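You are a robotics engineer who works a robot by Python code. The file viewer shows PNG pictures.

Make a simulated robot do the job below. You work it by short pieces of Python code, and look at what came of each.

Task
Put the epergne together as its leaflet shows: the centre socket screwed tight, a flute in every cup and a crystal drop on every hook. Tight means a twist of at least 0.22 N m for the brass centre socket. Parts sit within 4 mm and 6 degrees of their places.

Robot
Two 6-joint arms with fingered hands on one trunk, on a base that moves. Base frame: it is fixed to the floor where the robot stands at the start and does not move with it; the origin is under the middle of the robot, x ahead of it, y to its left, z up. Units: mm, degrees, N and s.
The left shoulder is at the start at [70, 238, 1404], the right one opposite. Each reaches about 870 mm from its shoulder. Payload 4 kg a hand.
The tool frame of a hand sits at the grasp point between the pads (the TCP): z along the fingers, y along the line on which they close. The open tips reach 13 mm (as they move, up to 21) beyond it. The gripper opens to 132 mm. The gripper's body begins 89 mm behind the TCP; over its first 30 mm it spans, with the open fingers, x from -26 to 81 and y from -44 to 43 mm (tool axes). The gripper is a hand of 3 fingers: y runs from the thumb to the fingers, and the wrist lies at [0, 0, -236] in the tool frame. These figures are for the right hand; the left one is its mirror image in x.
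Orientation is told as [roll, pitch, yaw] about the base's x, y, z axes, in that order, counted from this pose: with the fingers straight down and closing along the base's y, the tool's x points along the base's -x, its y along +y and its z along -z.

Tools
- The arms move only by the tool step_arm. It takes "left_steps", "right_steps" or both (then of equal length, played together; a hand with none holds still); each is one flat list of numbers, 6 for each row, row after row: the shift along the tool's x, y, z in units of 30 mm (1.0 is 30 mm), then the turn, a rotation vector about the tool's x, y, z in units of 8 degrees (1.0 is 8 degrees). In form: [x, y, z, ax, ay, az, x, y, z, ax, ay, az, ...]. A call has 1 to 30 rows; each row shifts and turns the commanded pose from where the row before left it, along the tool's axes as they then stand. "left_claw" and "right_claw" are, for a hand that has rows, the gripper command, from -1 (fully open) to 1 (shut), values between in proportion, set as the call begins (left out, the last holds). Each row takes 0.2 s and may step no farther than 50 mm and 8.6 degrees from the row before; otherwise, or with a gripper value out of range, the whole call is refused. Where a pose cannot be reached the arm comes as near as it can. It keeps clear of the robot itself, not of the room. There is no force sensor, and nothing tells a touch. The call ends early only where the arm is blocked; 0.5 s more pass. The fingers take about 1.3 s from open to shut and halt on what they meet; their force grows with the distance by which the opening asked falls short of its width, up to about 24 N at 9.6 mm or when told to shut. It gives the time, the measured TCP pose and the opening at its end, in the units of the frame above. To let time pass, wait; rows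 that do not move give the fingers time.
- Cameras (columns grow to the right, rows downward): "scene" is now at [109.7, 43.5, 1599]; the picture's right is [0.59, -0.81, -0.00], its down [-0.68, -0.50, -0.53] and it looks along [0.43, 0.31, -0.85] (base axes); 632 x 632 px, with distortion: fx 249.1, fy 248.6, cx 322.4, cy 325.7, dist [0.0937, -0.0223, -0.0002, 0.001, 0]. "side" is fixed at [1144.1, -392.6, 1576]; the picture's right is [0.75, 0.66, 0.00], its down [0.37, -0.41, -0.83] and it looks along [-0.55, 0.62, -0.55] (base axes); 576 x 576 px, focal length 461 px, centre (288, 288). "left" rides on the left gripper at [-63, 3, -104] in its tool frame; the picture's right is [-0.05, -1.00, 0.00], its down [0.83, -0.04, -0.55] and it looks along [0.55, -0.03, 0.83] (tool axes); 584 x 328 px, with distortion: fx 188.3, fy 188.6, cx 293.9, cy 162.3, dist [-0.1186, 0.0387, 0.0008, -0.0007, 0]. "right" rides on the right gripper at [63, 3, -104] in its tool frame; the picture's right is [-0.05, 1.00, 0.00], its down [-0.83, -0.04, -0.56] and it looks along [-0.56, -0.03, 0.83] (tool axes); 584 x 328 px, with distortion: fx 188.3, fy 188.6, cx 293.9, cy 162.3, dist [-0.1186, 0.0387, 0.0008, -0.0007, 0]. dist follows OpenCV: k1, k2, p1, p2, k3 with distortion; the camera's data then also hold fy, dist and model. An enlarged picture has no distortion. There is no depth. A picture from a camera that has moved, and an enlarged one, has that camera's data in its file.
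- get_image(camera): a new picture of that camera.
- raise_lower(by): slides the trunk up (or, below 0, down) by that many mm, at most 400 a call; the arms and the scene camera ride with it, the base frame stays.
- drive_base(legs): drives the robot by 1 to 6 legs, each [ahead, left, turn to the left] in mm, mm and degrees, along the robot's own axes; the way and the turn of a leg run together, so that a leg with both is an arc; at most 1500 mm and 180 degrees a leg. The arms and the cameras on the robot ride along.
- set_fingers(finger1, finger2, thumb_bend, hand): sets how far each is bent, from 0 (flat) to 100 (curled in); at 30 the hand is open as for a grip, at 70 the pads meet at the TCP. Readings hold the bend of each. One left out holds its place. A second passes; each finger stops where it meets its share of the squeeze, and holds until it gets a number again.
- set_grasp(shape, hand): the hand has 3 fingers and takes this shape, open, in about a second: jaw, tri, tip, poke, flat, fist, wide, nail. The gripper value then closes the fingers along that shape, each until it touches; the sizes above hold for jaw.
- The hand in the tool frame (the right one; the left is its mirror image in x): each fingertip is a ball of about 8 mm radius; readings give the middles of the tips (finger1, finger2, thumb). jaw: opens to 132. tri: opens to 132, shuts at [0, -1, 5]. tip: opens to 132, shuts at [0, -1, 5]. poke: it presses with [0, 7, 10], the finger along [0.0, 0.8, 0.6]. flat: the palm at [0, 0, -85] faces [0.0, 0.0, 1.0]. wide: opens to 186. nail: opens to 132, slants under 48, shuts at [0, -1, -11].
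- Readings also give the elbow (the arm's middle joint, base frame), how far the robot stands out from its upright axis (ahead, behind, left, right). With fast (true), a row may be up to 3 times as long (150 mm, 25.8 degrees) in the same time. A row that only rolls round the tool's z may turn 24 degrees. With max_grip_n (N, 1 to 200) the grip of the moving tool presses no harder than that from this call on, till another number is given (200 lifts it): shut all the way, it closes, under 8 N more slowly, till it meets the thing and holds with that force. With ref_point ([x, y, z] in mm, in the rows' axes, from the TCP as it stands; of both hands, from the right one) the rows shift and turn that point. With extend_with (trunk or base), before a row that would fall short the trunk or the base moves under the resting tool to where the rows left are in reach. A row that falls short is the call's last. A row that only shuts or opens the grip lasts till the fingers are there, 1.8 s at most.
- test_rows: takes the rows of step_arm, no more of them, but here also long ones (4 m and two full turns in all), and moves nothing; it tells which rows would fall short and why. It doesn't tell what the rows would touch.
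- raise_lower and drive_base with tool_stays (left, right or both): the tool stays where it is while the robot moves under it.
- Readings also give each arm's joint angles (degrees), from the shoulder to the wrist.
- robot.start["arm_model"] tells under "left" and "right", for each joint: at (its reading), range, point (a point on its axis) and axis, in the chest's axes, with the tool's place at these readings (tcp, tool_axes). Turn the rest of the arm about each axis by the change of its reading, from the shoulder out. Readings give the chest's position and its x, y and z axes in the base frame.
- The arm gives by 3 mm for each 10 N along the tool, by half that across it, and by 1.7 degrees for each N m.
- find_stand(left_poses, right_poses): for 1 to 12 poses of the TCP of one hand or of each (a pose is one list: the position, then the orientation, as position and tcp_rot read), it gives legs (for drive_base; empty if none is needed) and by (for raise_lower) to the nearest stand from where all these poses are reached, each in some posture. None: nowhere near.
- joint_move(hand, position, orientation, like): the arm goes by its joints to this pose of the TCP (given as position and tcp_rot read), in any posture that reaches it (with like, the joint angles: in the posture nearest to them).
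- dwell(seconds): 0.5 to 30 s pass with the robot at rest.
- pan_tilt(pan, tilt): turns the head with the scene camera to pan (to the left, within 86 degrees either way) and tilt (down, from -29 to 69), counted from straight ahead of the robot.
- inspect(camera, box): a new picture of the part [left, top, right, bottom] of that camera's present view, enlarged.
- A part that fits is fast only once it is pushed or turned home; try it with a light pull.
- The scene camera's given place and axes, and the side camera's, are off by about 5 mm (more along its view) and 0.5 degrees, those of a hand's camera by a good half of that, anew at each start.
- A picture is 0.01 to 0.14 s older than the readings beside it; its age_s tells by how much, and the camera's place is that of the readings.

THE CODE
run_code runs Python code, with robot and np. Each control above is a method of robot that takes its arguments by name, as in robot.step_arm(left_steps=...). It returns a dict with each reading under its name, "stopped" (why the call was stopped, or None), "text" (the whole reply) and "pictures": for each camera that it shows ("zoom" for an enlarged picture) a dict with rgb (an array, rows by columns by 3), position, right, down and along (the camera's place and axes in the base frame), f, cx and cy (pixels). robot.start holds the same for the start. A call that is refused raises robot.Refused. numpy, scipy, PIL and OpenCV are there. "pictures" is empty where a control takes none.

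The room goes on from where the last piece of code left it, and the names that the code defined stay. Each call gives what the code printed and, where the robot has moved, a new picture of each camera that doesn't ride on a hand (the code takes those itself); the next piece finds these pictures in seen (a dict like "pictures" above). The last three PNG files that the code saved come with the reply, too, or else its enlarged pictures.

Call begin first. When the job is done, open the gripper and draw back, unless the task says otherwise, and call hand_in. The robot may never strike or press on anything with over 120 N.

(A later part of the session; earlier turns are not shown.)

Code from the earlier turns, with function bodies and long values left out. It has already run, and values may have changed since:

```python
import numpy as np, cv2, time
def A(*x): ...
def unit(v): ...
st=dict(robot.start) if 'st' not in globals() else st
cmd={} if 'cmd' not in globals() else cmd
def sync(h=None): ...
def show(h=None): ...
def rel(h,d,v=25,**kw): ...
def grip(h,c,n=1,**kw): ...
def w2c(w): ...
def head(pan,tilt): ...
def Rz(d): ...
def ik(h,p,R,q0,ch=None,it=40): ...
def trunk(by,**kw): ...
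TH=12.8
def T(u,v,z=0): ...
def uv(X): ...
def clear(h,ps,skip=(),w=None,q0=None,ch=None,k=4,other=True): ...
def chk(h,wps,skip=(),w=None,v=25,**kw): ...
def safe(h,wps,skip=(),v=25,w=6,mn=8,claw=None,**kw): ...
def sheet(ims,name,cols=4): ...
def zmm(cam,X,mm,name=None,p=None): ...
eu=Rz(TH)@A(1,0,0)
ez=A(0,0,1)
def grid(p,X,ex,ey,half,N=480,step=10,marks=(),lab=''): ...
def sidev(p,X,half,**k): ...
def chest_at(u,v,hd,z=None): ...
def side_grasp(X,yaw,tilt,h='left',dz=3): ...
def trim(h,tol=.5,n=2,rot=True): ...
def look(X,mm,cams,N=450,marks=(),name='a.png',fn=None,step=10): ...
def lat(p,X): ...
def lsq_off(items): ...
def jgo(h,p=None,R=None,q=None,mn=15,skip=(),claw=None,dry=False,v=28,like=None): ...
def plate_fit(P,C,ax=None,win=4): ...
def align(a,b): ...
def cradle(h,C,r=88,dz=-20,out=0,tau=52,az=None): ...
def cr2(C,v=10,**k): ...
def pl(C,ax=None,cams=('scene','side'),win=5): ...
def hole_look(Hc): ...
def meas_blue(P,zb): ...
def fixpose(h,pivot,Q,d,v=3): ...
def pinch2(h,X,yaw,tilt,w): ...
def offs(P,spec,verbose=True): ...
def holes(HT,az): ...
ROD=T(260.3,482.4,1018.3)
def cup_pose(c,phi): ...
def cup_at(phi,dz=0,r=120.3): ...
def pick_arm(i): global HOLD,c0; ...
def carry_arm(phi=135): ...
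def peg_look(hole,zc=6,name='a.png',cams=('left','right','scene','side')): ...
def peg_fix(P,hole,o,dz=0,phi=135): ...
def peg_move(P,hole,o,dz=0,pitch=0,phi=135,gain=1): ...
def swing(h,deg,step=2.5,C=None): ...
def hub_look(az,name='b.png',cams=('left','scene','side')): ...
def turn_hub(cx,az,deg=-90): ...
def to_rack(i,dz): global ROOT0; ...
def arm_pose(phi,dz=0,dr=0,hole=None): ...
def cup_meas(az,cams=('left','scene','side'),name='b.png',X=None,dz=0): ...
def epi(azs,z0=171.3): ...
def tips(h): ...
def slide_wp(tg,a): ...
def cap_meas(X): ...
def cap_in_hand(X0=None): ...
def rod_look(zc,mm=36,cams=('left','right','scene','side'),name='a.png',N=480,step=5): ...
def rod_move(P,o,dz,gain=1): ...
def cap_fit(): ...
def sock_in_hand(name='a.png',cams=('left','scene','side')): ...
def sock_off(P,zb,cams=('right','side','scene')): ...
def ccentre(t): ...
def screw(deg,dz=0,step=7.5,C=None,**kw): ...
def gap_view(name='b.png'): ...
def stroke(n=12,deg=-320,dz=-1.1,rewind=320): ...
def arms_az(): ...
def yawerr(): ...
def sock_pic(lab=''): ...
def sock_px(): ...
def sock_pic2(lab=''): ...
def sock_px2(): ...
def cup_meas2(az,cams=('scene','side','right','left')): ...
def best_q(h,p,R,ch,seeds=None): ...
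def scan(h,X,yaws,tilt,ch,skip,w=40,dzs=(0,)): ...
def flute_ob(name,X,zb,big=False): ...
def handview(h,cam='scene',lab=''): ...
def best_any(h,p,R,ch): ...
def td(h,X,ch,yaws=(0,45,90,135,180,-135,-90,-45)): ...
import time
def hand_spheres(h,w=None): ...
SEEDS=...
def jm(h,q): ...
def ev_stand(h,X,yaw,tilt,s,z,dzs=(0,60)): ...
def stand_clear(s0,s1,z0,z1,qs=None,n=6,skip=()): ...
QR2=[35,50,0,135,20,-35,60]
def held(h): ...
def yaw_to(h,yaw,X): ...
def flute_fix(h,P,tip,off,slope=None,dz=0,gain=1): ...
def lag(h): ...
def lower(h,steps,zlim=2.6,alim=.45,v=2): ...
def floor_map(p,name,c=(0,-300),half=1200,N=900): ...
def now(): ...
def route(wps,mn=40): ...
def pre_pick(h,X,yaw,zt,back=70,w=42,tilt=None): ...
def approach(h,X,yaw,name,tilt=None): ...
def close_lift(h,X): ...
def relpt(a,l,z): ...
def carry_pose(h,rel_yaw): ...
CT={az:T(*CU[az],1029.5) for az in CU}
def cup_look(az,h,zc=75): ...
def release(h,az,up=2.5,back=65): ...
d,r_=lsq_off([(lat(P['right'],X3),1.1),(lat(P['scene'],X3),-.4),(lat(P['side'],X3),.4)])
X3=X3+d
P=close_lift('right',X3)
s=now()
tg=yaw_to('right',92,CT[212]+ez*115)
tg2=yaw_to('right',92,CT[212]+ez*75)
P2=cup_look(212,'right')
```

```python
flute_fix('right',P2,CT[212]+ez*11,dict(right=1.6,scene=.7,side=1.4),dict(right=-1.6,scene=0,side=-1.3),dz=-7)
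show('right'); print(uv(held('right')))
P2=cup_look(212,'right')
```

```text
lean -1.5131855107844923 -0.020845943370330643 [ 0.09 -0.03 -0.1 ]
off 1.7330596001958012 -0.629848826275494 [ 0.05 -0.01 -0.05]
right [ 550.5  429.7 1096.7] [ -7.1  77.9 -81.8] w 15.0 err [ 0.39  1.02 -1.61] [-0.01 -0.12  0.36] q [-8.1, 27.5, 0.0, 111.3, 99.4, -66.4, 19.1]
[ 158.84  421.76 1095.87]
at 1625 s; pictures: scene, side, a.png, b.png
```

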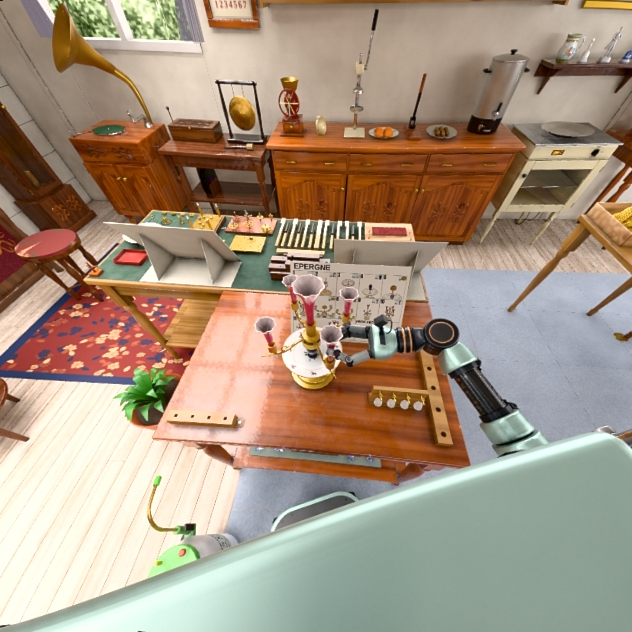

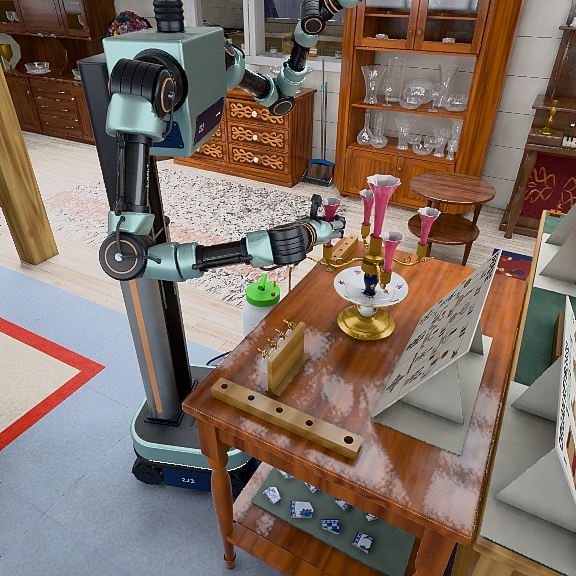

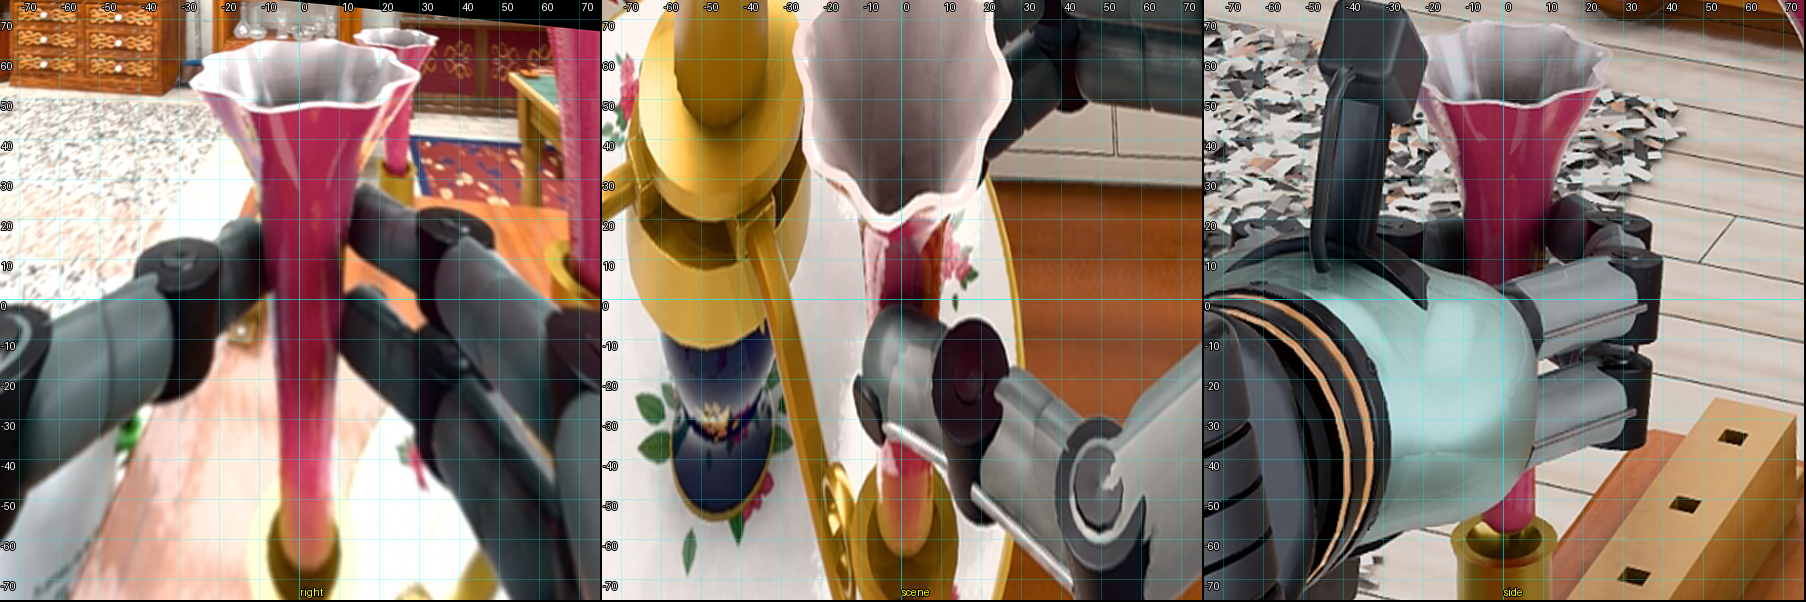

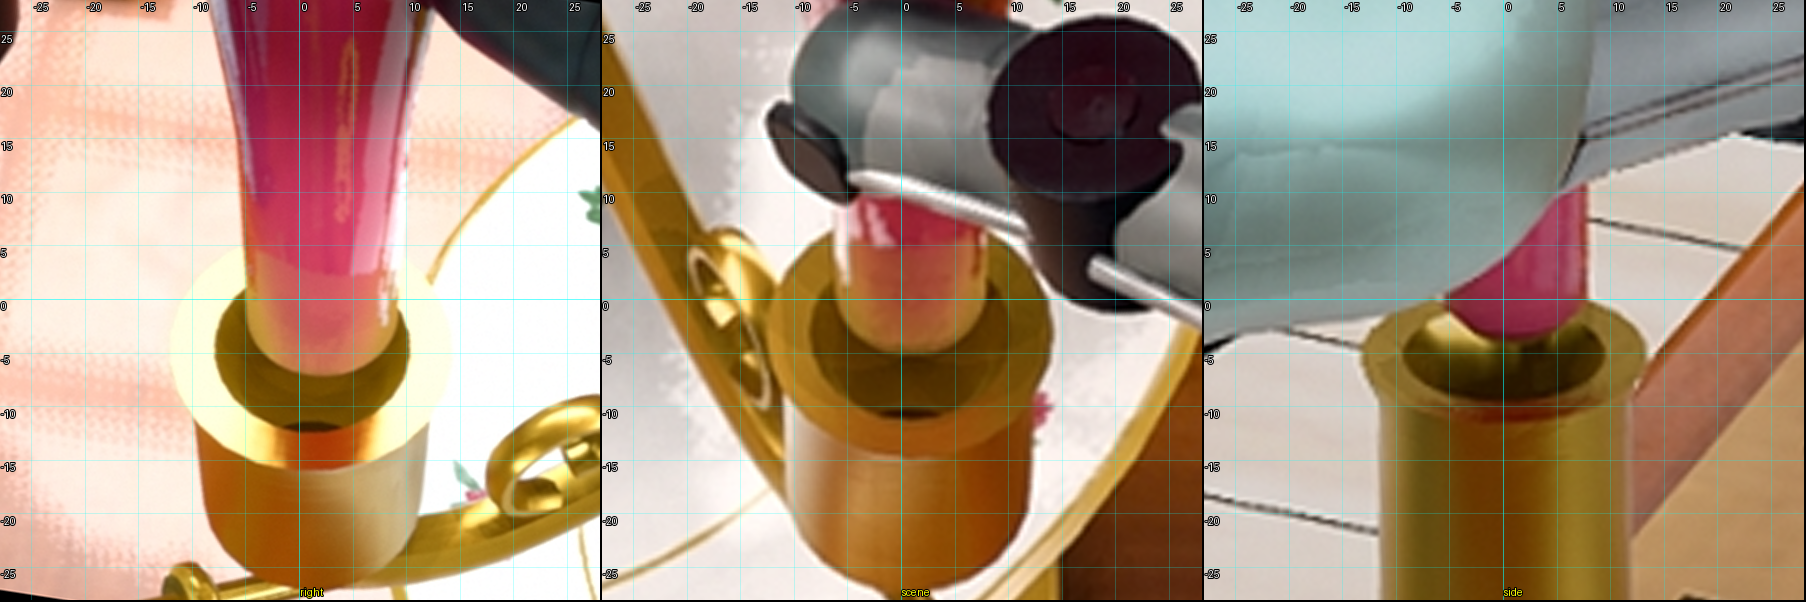

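```python
flute_fix('right',P2,CT[212]+ez*4,dict(right=.7,scene=0,side=1.),dz=-6)
print(lower('right',[7,6,5,3,2,2,1.5,1.5,1.5,1.5,1.5],zlim=1.2)); print(st['right_fingertips'])
P2=cup_look(212,'right')
```

```text
off 0.8649706985873232 0.07097239867974905 [ 0.17 -0.04 -0.18]
1083.5 1085.3 [-0.3  1.6 -1. ] [0. 0. 0.]
1077.6 1079.3 [ 0.4  0.5 -0.9] [ 0.   -0.02  0.  ]
1070.9 1074.3 [ 1.8  0.1 -2.6] [ 0.   -0.02  0.  ]
1067.4 1071.3 [-1.4 -0.2 -3.1] [ 0.01 -0.04  0.  ]
1066.7 1069.3 [-0.7  0.7 -1.8] [ 0.01 -0.04  0.  ]
1065.1 1067.3 [-0.7  0.6 -1.4] [ 0.1  -0.01  0.  ]
1064.8 1065.8 [-0.7  0.4 -0.2] [ 0.1  -0.01  0.  ]
1064.5 1064.3 [0.7 1.5 1. ] [0.2  0.01 0.  ]
1064.1 1062.8 [0.5 1.3 2.1] [ 0.21 -0.05  0.01]
True
[[12.8, 14.8, 5.0], [-11.9, 14.4, 4.5], [0.4, -16.4, 4.3]]
at 1637 s; pictures: scene, side, a.png, b.png
```

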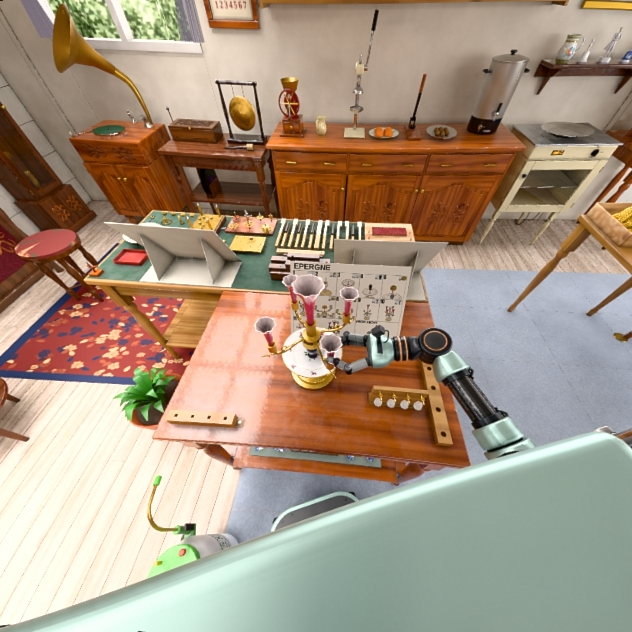

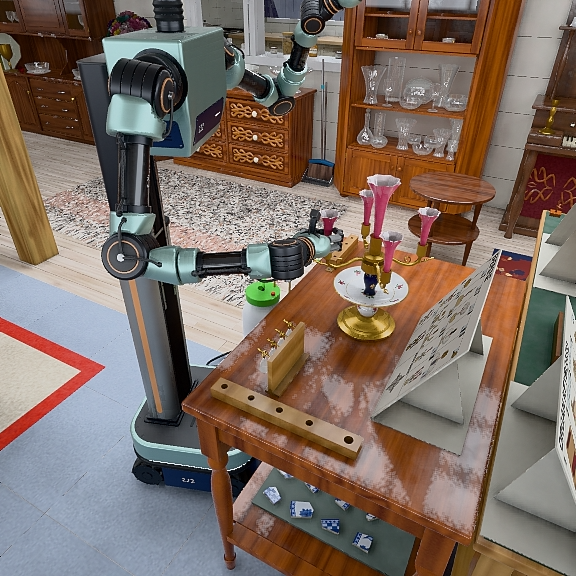

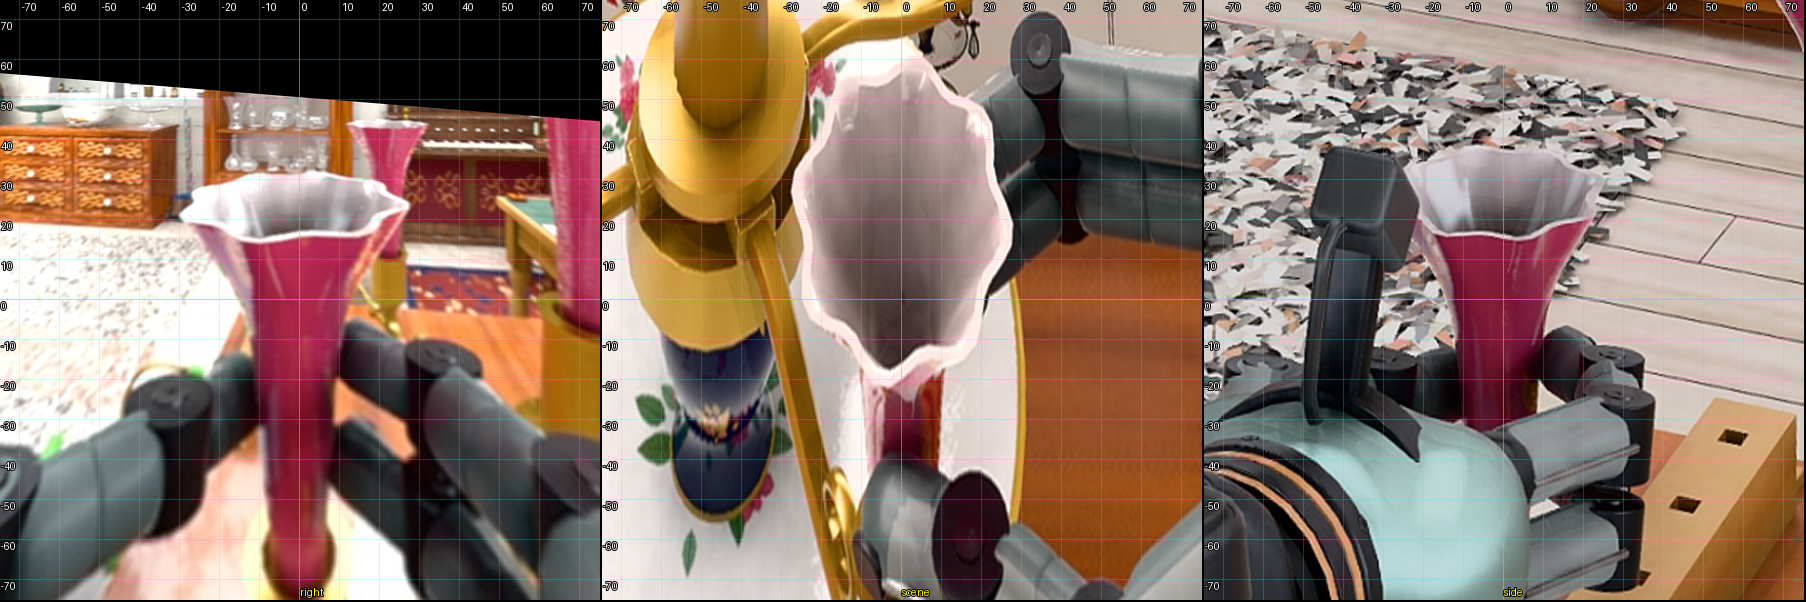

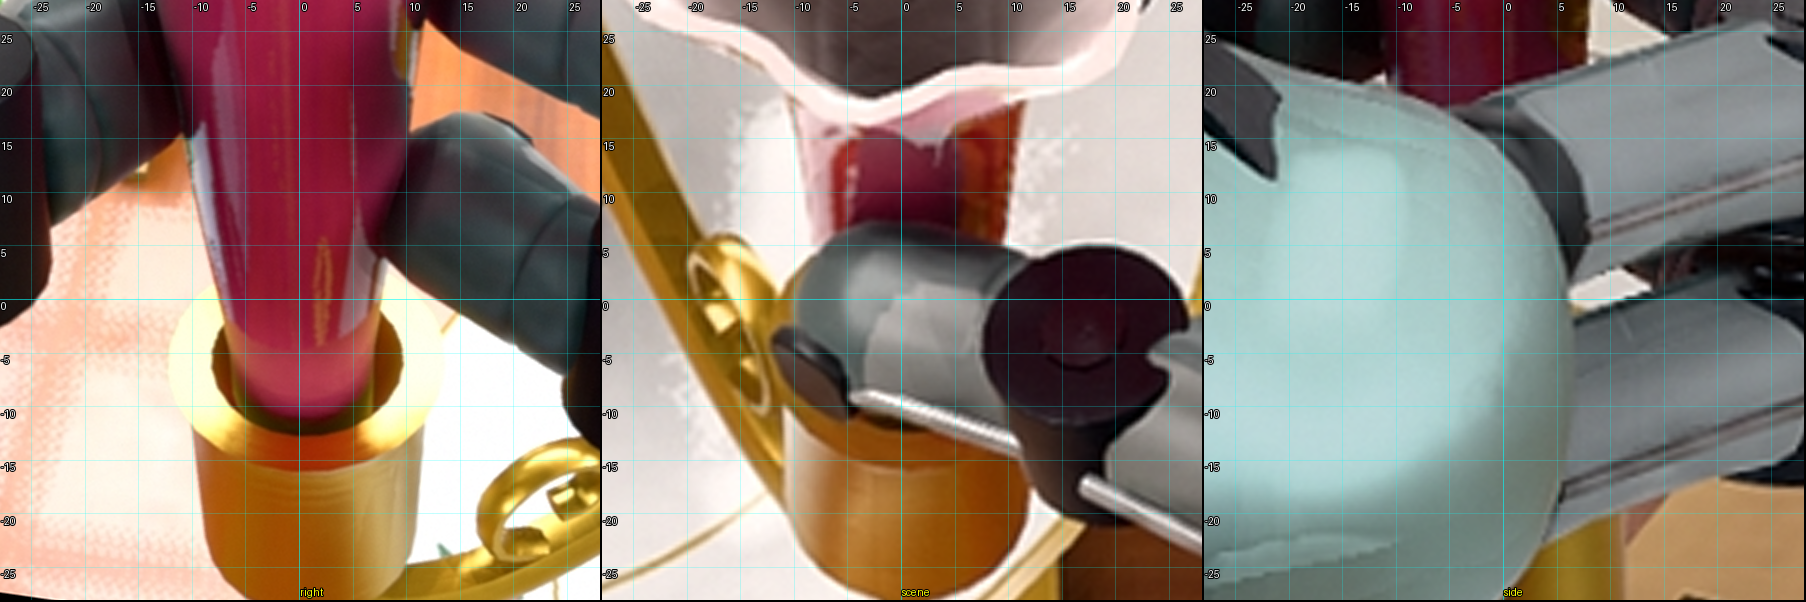

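```python
def release(h,az,up=2.5,back=65):
    rel(h,ez*up,v=2)
    grip(h,1,2,max_grip_n=4)
    grip(h,w2c(25),3); grip(h,w2c(46),3); print(st[h+'_width']); sync(h)
    flute_ob('fl%d'%az,CT[az],1004)
    p,R=cmd[h]; b=unit(A(R[0,2],R[1,2],0))
    chk(h,[(p-b*back,None)],v=6)
    safe(h,[(p-b*back,None)],v=12,mn=3)
    return cup_look(az,h)
P2=release('right',212,up=4)
```

```text
45.5
right q [-13.  39.   0. 104. 115. -64.   6.] err 0.1 margin 34.3 jump 1.6 [('fl212_1', (7, 'f', 0)), ('fl212_0', (11, 'f', 0)), ('fl212_2', (11, 'f', 0)), ('E2cup', (21, 'f', 0))]
at 1646 s; pictures: scene, side, a.png, b.png
```

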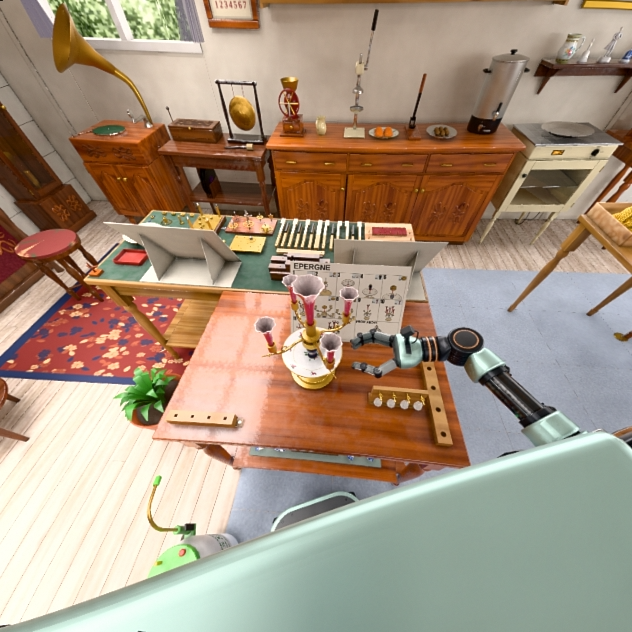

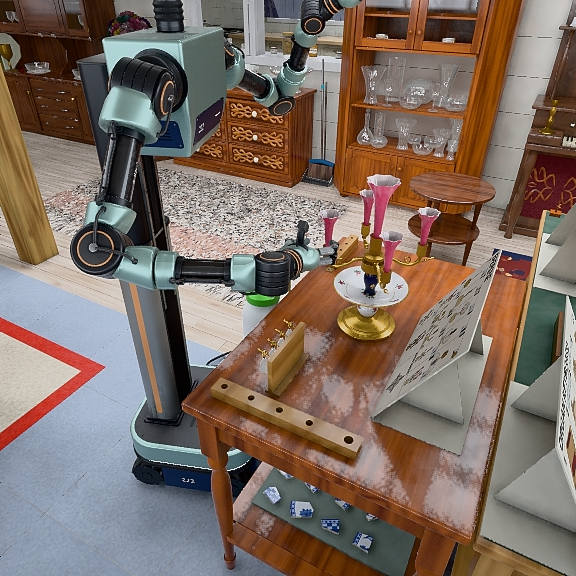

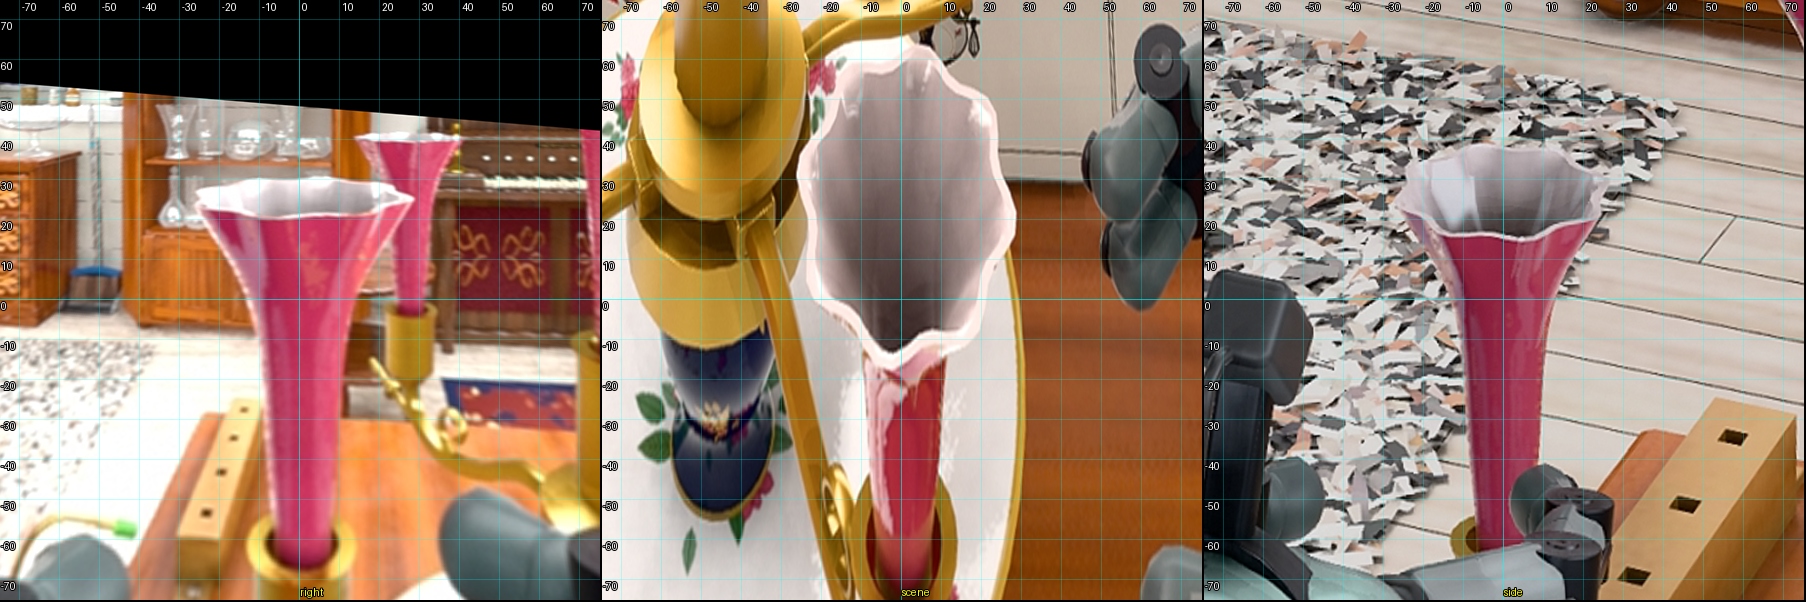

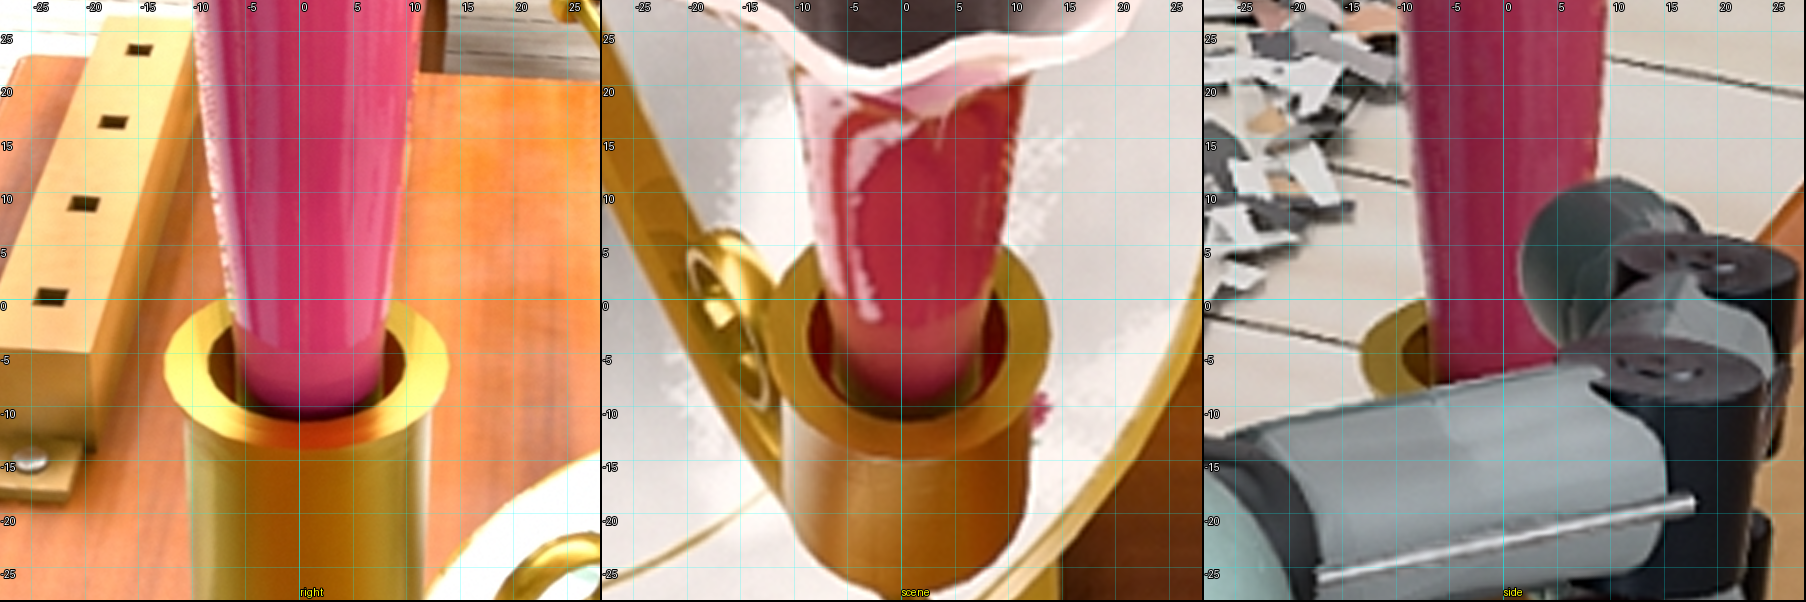

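```python
p,R=cmd['right']; b=unit(A(R[0,2],R[1,2],0)); safe('right',[(p-b*30+ez*30,None)],mn=30)
def hookX(az,r=139,z=943): return ROD*A(1,1,0)+Rz(TH+az)@A(r,0,0)+ez*z
print(uv(ROD))
def search(h,X,yaw,stands,zs,tilt=78,skip=(),top=4,dirs=()):
    out=[]
    for s in stands:
        for z in zs:
            ch=chest_at(*s,z); p,R=side_grasp(X,yaw,tilt,h,4); q=best_q(h,p,R,ch,SEEDS[:6])
            if q is None: continue
            m=jm(h,q)
            for d in dirs:
                q1,e=ik(h,p+d,R,q,ch); m=min(m,jm(h,q1) if e<1 else -99)
            out.append((round(m),s,z,q))
    out.sort(key=lambda o:-o[0])
    for m,s,z,q in out[:top]:
        print('  ',m,s,z,q.round(),clear(h,[(p,R)],skip,w=34,q0=q,ch=chest_at(*s,z),other=False,k=2))
    if not out: print('   none')
t0=time.time()
print('A'); search('left',T(135,264,843),-22.5,[(-270,v,0) for v in (0,80,160)]+[(-330,v,0) for v in (0,100)]+[(-310,v,25) for v in (-50,50,150)],(1230,1330),skip=('drop',),dirs=(-eu*60,))
print('B'); search('left',hookX(122),-80.5,[(-270,v,0) for v in (340,410)]+[(-305,v,20) for v in (390,)],(1250,1350),dirs=(hookX(122,190)-hookX(122),))
print('C'); search('left',hookX(122),9.5,[(-310,v,25) for v in (150,250,330)]+[(-400,v,25) for v in (150,250,330)]+[(-400,v,0) for v in (250,350)],(1250,1350,1450),dirs=(hookX(122,170)-hookX(122),))
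print('D'); search('left',hookX(32),-80.5,[(-262,v,0) for v in (340,420)]+[(-300,v,-15) for v in (400,)],(1150,1220,1290),dirs=(hookX(32,170)-hookX(32),))
print(time.time()-t0)
```

```text
[ 260.3  482.4 1018.3]
A
   17 (-270, 80, 0) 1330 [-34.   7.   0. 100. 125. -24. -35.] [('table', (36, 'lump', 0)), ('plate', (102, 'f', 0))]
   16 (-330, 0, 0) 1330 [-25.  20.   0.  91. 135. -24. -32.] [('table', (36, 'lump', 0)), ('plate', (102, 'f', 0))]
   16 (-310, -50, 25) 1230 [ -7.   6.   0.  99.  78. -48.  14.] [('table', (36, 'lump', 0)), ('plate', (102, 'f', 0))]
   14 (-330, 100, 0) 1230 [-30.   5.   0. 117.  69. -22.  23.] [('table', (36, 'lump', 0)), ('plate', (102, 'f', 0))]
B
   36 (-270, 410, 0) 1250 [  1.  35.   0.  95. 112. -79.   8.] [('E1h', (18, 'f', 0)), ('E1b', (20, 'f', 0))]
   32 (-270, 340, 0) 1250 [  2.  44.   0.  86. 122. -83.   0.] [('E1h', (18, 'f', 0)), ('E1b', (20, 'f', 0))]
   30 (-270, 410, 0) 1350 [  3.  26.   0.  77. 105. -85.  -7.] [('E1h', (18, 'f', 0)), ('E1b', (20, 'f', 0))]
   23 (-270, 340, 0) 1350 [  6.  33.   0.  67. 111. -90. -13.] [('E1h', (18, 'f', 0)), ('E1b', (20, 'f', 0))]
C
   25 (-400, 250, 0) 1250 [-10.  20.   0. 115. -16. -31. 126.] [('E1h', (21, 'th', 0)), ('E1b', (22, 'th', 0))]
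   15 (-310, 150, 25) 1250 [  1.   5.   0. 106.  32. -32.  64.] [('E1h', (21, 'th', 0)), ('E1b', (22, 'th', 0))]
   13 (-310, 150, 25) 1350 [  0.   4.   0.  88.  59. -19.  33.] [('E1h', (21, 'th', 0)), ('E1b', (22, 'th', 0))]
   12 (-310, 150, 25) 1450 [  6.   3.   0.  63. 120. -19. -32.] [('E1h', (21, 'th', 0)), ('E1b', (22, 'th', 0))]
D
   26 (-300, 400, -15) 1150 [ 30.  40.   0.  66. 111. -83.  13.] [('E0h', (21, 'th', 0)), ('E0b', (22, 'th', 0))]
   25 (-300, 400, -15) 1220 [ 30.  36.   0.  57. 108. -85.   3.] [('E0h', (21, 'th', 0)), ('E0b', (22, 'th', 0))]
   24 (-262, 420, 0) 1220 [ 40.  14.   0.  53.  89. -90.   4.] [('E0h', (21, 'th', 0)), ('E0b', (22, 'th', 0))]
   22 (-262, 420, 0) 1150 [ 41.  16.   0.  64.  90. -91.  16.] [('E0h', (21, 'th', 0)), ('E0b', (22, 'th', 0))]
2.7066426277160645
at 1647 s; pictures: scene, side
```

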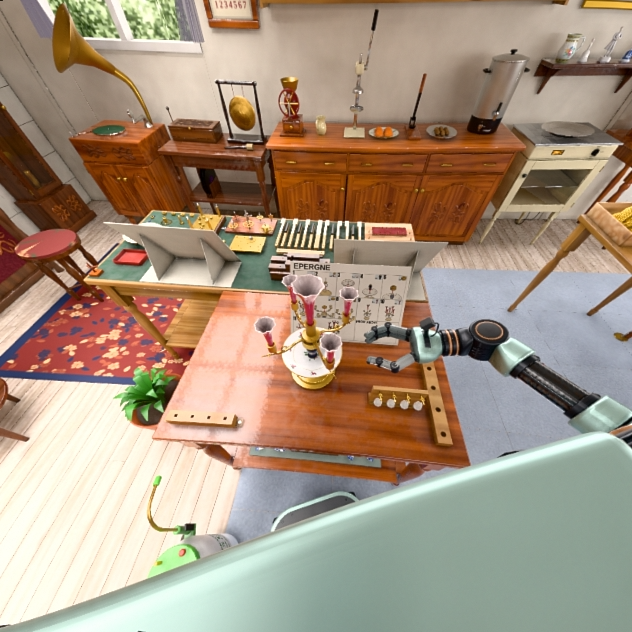

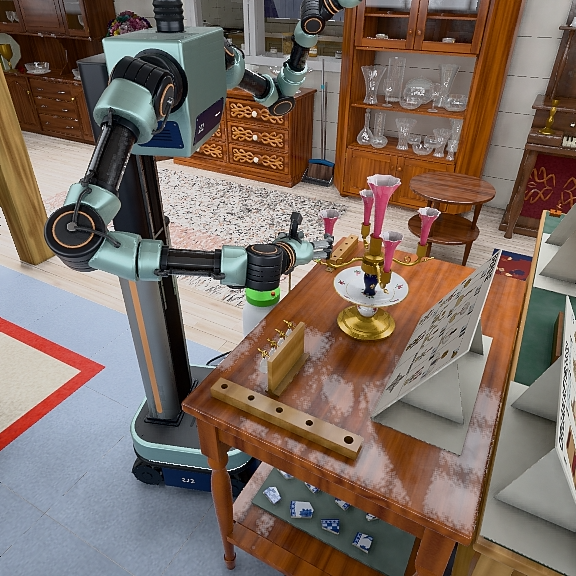

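```python
print('E'); search('right',T(135,144,843),22.5,[(-270,v,0) for v in (250,330,410)]+[(-350,v,0) for v in (250,330,410)]+[(-310,v,-25) for v in (300,400)],(1230,1330),skip=('drop',),dirs=(-eu*60,))
print('F'); search('right',hookX(212),54.5,[(-270,v,0) for v in (350,420)]+[(-380,v,0) for v in (350,420)]+[(-310,v,20) for v in (390,)]+[(-400,v,20) for v in (320,390,)],(1250,1350,1430),dirs=(hookX(212,190)-hookX(212),))
for y in (105,115):
    print('G',y); search('right',hookX(302),y,[(-305,v,20) for v in (300,390)]+[(-325,v,40) for v in (150,250,330)]+[(u,-330,85) for u in (50,150)]+[(-100,-330,60)],(1200,1300),dirs=(hookX(302,170)-hookX(302),),top=5)
```

```text
E
   19 (-350, 410, 0) 1330 [-21.  19.   0.  89. 130. -24. -28.] [('fluterack', (20, 'f', 0)), ('table', (36, 'lump', 0))]
   17 (-270, 330, 0) 1330 [-34.   7.   0. 100. 125. -24. -35.] [('fluterack', (20, 'f', 0)), ('table', (36, 'lump', 0))]
   16 (-350, 330, 0) 1330 [-22.   6.   0.  93. 111. -22. -20.] [('fluterack', (20, 'f', 0)), ('table', (36, 'lump', 0))]
   12 (-350, 330, 0) 1230 [-26.  10.   0. 115.  69. -21.  27.] [('fluterack', (20, 'f', 0)), ('table', (36, 'lump', 0))]
F
   22 (-400, 390, 20) 1350 [-16.  13.   0. 103.  85. -32.  12.] [('E2h', (19, 'f', 0)), ('E2b', (21, 'f', 0))]
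   19 (-400, 390, 20) 1430 [-12.   9.   0.  85. 104. -35. -13.] [('E2h', (19, 'f', 0)), ('E2b', (21, 'f', 0))]
   18 (-310, 390, 20) 1350 [-31.   8.   0. 114.  86. -31.   6.] [('E2h', (19, 'f', 0)), ('E2b', (21, 'f', 0))]
   17 (-400, 390, 20) 1250 [-16.  20.   0. 121.  65. -35.  44.] [('E2h', (19, 'f', 0)), ('E2b', (21, 'f', 0))]
G 105
   33 (-325, 150, 40) 1200 [ 31.  29.   0.  65. 101. -79.  11.] [('E3h', (25, 'f', 0)), ('E3b', (30, 'f', 0))]
   32 (-325, 250, 40) 1200 [ 20.  43.   0.  70. 117. -80.   7.] [('E3h', (25, 'f', 0)), ('E3b', (30, 'f', 0))]
   31 (-325, 150, 40) 1300 [ 33.  24.   0.  44. 100. -81.  -8.] [('E3h', (25, 'f', 0)), ('E3b', (30, 'f', 0))]
   28 (-325, 330, 40) 1200 [ 11.  54.   0.  69. 131. -81.   0.] [('E3h', (25, 'f', 0)), ('E3b', (30, 'f', 0))]
   26 (-325, 250, 40) 1300 [ 23.  35.   0.  51. 111. -84.  -9.] [('E3h', (25, 'f', 0)), ('E3b', (30, 'f', 0))]
G 115
   26 (50, -330, 85) 1200 [ 21.  16.   0.  87.  63. -43.  44.] [('leaflet', (9, 'wrist', 0)), ('E3h', (24, 'f', 0))]
   23 (50, -330, 85) 1300 [ 19.  13.   0.  72.  80. -36.  19.] [('leaflet', (9, 'wrist', 0)), ('E3h', (24, 'f', 0))]
   19 (-325, 150, 40) 1200 [ 42.  26.   0.  47.  97. -93.   2.] [('leaflet', (9, 'wrist', 0)), ('E3h', (24, 'f', 0))]
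   15 (-325, 250, 40) 1200 [ 32.  38.   0.  55. 110. -96.   2.] [('leaflet', (9, 'wrist', 0)), ('E3h', (24, 'f', 0))]
   10 (-325, 330, 40) 1200 [  25.   47.    0.   55.  119. -100.   -2.] [('leaflet', (9, 'wrist', 0)), ('E3h', (24, 'f', 0))]
at 1647 s; pictures: none, as the robot has not moved
```

```python
for v_ in (264,184):
    print('A',v_); search('left',T(135,v_,843),-22.5,[(-330,v+v_-264,hd) for v in (-150,-80,0,60) for hd in (15,30)]+[(-400,v+v_-264,hd) for v in (-80,0) for hd in (15,30)],(1230,1300),skip=('drop',),dirs=(-eu*60,),top=4)
print('G left'); search('left',hookX(302),99.5,[(u,v,hd) for u in (560,640,720) for v in (-300,-380) for hd in (90,105)],(1180,1250,1320),dirs=(hookX(302,180)-hookX(302),),top=6)
print('F left'); search('left',hookX(212),9.5,[(u,v,hd) for u in (-330,-420) for v in (-100,0,100) for hd in (0,25)],(1200,1270,1340),dirs=(hookX(212,180)-hookX(212),),top=4)
```

```text
A 264
   35 (-330, -150, 15) 1300 [ -4.  26.   0.  75. 117. -43. -12.] [('table', (36, 'lump', 0)), ('plate', (102, 'f', 0))]
   28 (-330, -80, 15) 1300 [ -9.  18.   0.  85. 106. -38.  -7.] [('table', (36, 'lump', 0)), ('plate', (102, 'f', 0))]
   26 (-330, -150, 15) 1230 [ -8.  32.   0.  91. 112. -37.   4.] [('table', (36, 'lump', 0)), ('plate', (102, 'f', 0))]
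   26 (-400, -80, 15) 1230 [  1.  16.   0.  88.  88. -39.  14.] [('table', (36, 'lump', 0)), ('plate', (102, 'f', 0))]
A 184
   35 (-330, -230, 15) 1300 [ -4.  26.   0.  75. 117. -43. -12.] [('table', (36, 'lump', 0)), ('fluterack', (69, 'th', 0))]
   28 (-330, -160, 15) 1300 [ -9.  18.   0.  85. 106. -38.  -7.] [('table', (36, 'lump', 0)), ('fluterack', (69, 'th', 0))]
   26 (-330, -230, 15) 1230 [ -8.  32.   0.  91. 112. -37.   4.] [('table', (36, 'lump', 0)), ('fluterack', (69, 'th', 0))]
   26 (-400, -160, 15) 1230 [  1.  16.   0.  88.  88. -39.  14.] [('table', (36, 'lump', 0)), ('fluterack', (69, 'th', 0))]
G left
   29 (720, -300, 90) 1180 [  7.  26.   0. 107.  -1. -38. 117.] [('E3h', (19, 'f', 0)), ('E3b', (21, 'f', 0))]
   27 (720, -380, 90) 1180 [ 21.  18.   0.  89.   2. -34. 106.] [('E3h', (19, 'f', 0)), ('E3b', (21, 'f', 0))]
   22 (720, -300, 90) 1250 [  4.  21.   0.  99.  -6. -27. 118.] [('E3h', (19, 'f', 0)), ('E3b', (21, 'f', 0))]
   18 (720, -380, 90) 1250 [ 19.  16.   0.  80.  -2. -23. 107.] [('E3h', (19, 'f', 0)), ('E3b', (21, 'f', 0))]
   12 (640, -300, 90) 1180 [  8.   7.   0. 111. -10. -42. 107.] [('E3h', (19, 'f', 0)), ('E3b', (21, 'f', 0))]
   12 (640, -300, 90) 1250 [  4.   6.   0. 102. -15. -30. 111.] [('E3h', (19, 'f', 0)), ('E3b', (21, 'f', 0))]
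F left
   26 (-330, -100, 25) 1200 [  3.  21.   0. 110.  37. -34.  77.] [('E2h', (18, 'f', 0)), ('E2b', (20, 'f', 0))]
   20 (-330, -100, 0) 1340 [ -36.   53.    0.  100.  -84.  -25. -132.] [('E2h', (18, 'f', 0)), ('E2b', (20, 'f', 0))]
   19 (-330, -100, 25) 1270 [  1.  17.   0. 100.  47. -25.  60.] [('E2h', (18, 'f', 0)), ('E2b', (20, 'f', 0))]
   18 (-420, -100, 25) 1200 [ 18.   9.   0.  93.  34. -36.  66.] [('E2h', (18, 'f', 0)), ('E2b', (20, 'f', 0))]
at 1647 s; pictures: none, as the robot has not moved
```

```python
def rad(az): return Rz(TH+az)@A(1,0,0)
def radv(p,az,X,half,**k): return grid(p,X,rad(az),-ez,half,**k)
ims=[]
for az in (212,302,122,32):
    X=hookX(az,140,980)
    for c in ('side','scene','right'):
        z=zmm(c,X,32)
        if z is None: continue
        d=unit(X-z['position']); 
        if abs(d@np.cross(rad(az),ez))<.3: continue
        ims.append(radv(z,az,X,28,N=450,step=5,lab=f'{c} {az}'))
sheet(ims,'a.png',4)
```

```text
at 1647 s; pictures: a.png
```

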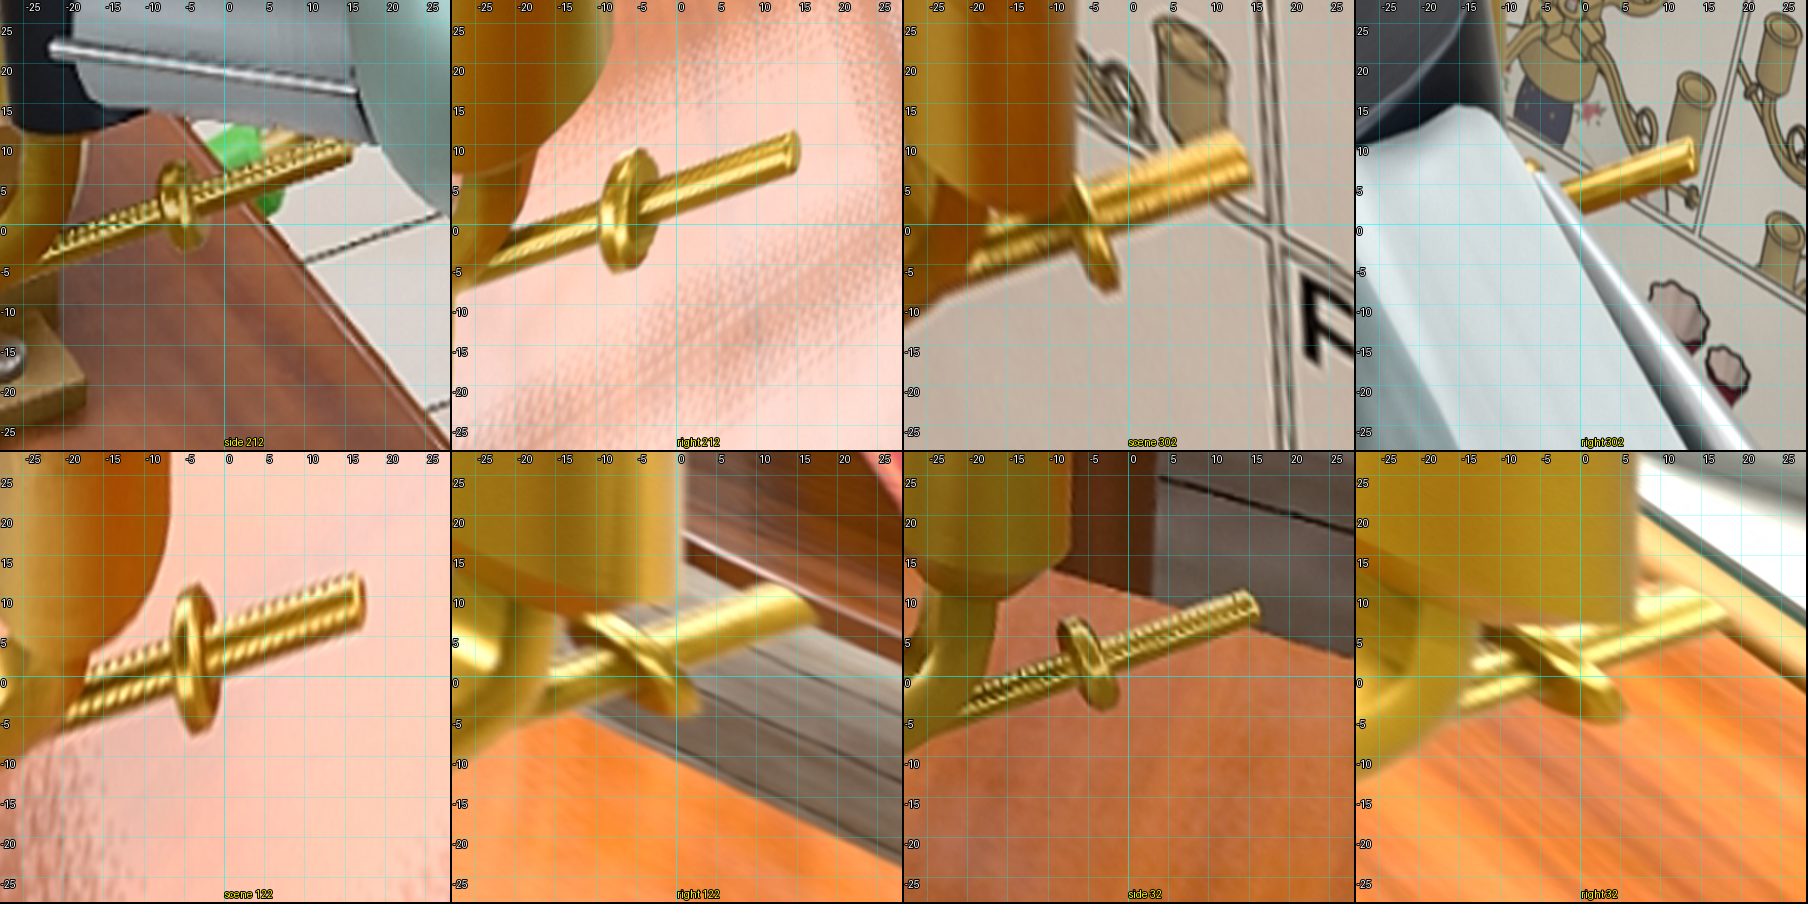

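```python
trunk(1480-st['chest position'][2])
route([(-330,-130,15)])
jgo('right',q=QR2,dry=True); jgo('right',q=QR2,mn=60)
DV=[264,224,184,144]
XD=T(135,264,843)
q2,k=pre_pick('left',XD,-22.5,1290,back=70,w=40)
```

```text
None [186.5, -200.2, 27.8]
stand [-335.5 -115.8   15. ]
right [ 35  50   0 135  20 -35  60] [ 239.24 -240.32 1701.08] (np.float64(0.0), np.float64(9.0), np.float64(3.7)) [('table', (432, 'f', 0)), ('droprack', (432, 'f', 0)), ('other', (432, 'cam-cam', 30)), ('drops', (433, 'f', 0))]
q [ -6.  23.   0.  82. 111. -40.  -7.] [-16.  32.   0.  86. 127. -39. -16.] 0.00046084242057419666
{'left': ('table', (42, 'f', 0)), 'right': ('table', (573, 'upper', 0))}
left [-16.  32.   0.  86. 127. -39. -16.] [  67.    289.71 1033.09] (np.float64(0.1), np.float64(10.0), np.float64(3.5)) [('fl212_2', (38, 'f', 26)), ('fl212_1', (57, 'f', 27)), ('fl212_0', (67, 'f', 27)), ('E2h', (80, 'f', 31))]
at 1660 s; pictures: scene, side
```

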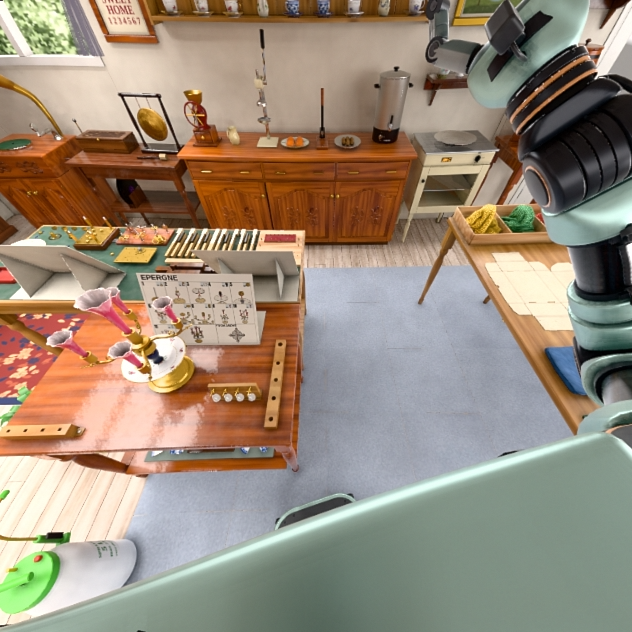

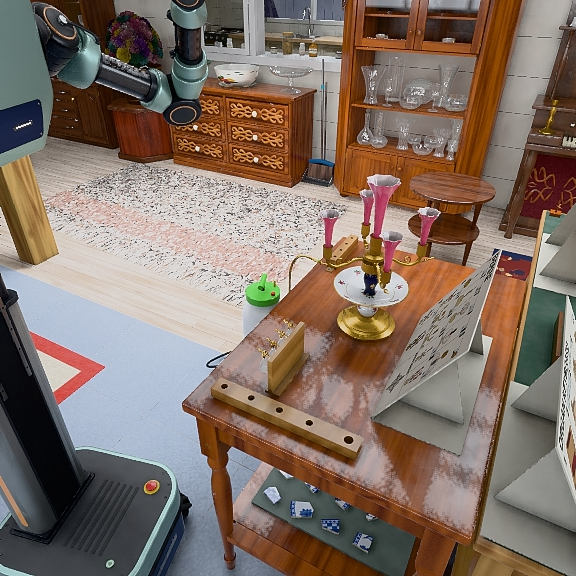

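```python
route([(-470,-125,15)])
jgo('left',q=q2,dry=True); jgo('left',q=q2,claw=w2c(40),mn=70)
route([(-335,-120,15)])
s=now(); k=stand_clear(s,s,st['chest position'][2],1295,n=14); print(k)
assert min(k[h][1][0] for h in k)>25
trunk(1296-st['chest position'][2]); head(22,52)
show('left'); print(uv(held('left')))
X=T(135,264,855)
P=look(X,45,('left','scene','side'),N=600,name='b.png',fn=sidev,step=5)
P2=look(T(135,264,880),22,('left','scene','side'),N=600,name='a.png',step=5)
```

```text
None [53.6, -241.2, 27.7]
stand [-474.2 -126.3   14.9]
left [-16.  32.   0.  86. 127. -39. -16.] [ -67.52  281.6  1033.19] (np.float64(0.1), np.float64(10.0), np.float64(3.4)) [('fl212_2', (132, 'f', 24)), ('fl212_1', (150, 'f', 24)), ('fl212_0', (161, 'f', 25)), ('E2h', (177, 'f', 28))]
None [189.6, -202.1, 27.6]
stand [-332.9 -118.3   14.8]
{'left': ('drops', (37, 'f', 0)), 'right': ('table', (579, 'upper', 0))}
left [495.5 284.4 849.6] [  0.5 -78.  -10.6] w 39.3 err [ 0.3  0.2 -0.3] [0. 0. 0.] q [-16.6, 31.8, 0.0, 86.8, 127.3, -38.4, -16.2]
[ 76.81 286.83 848.77]
at 1676 s; pictures: scene, side, b.png, a.png
```

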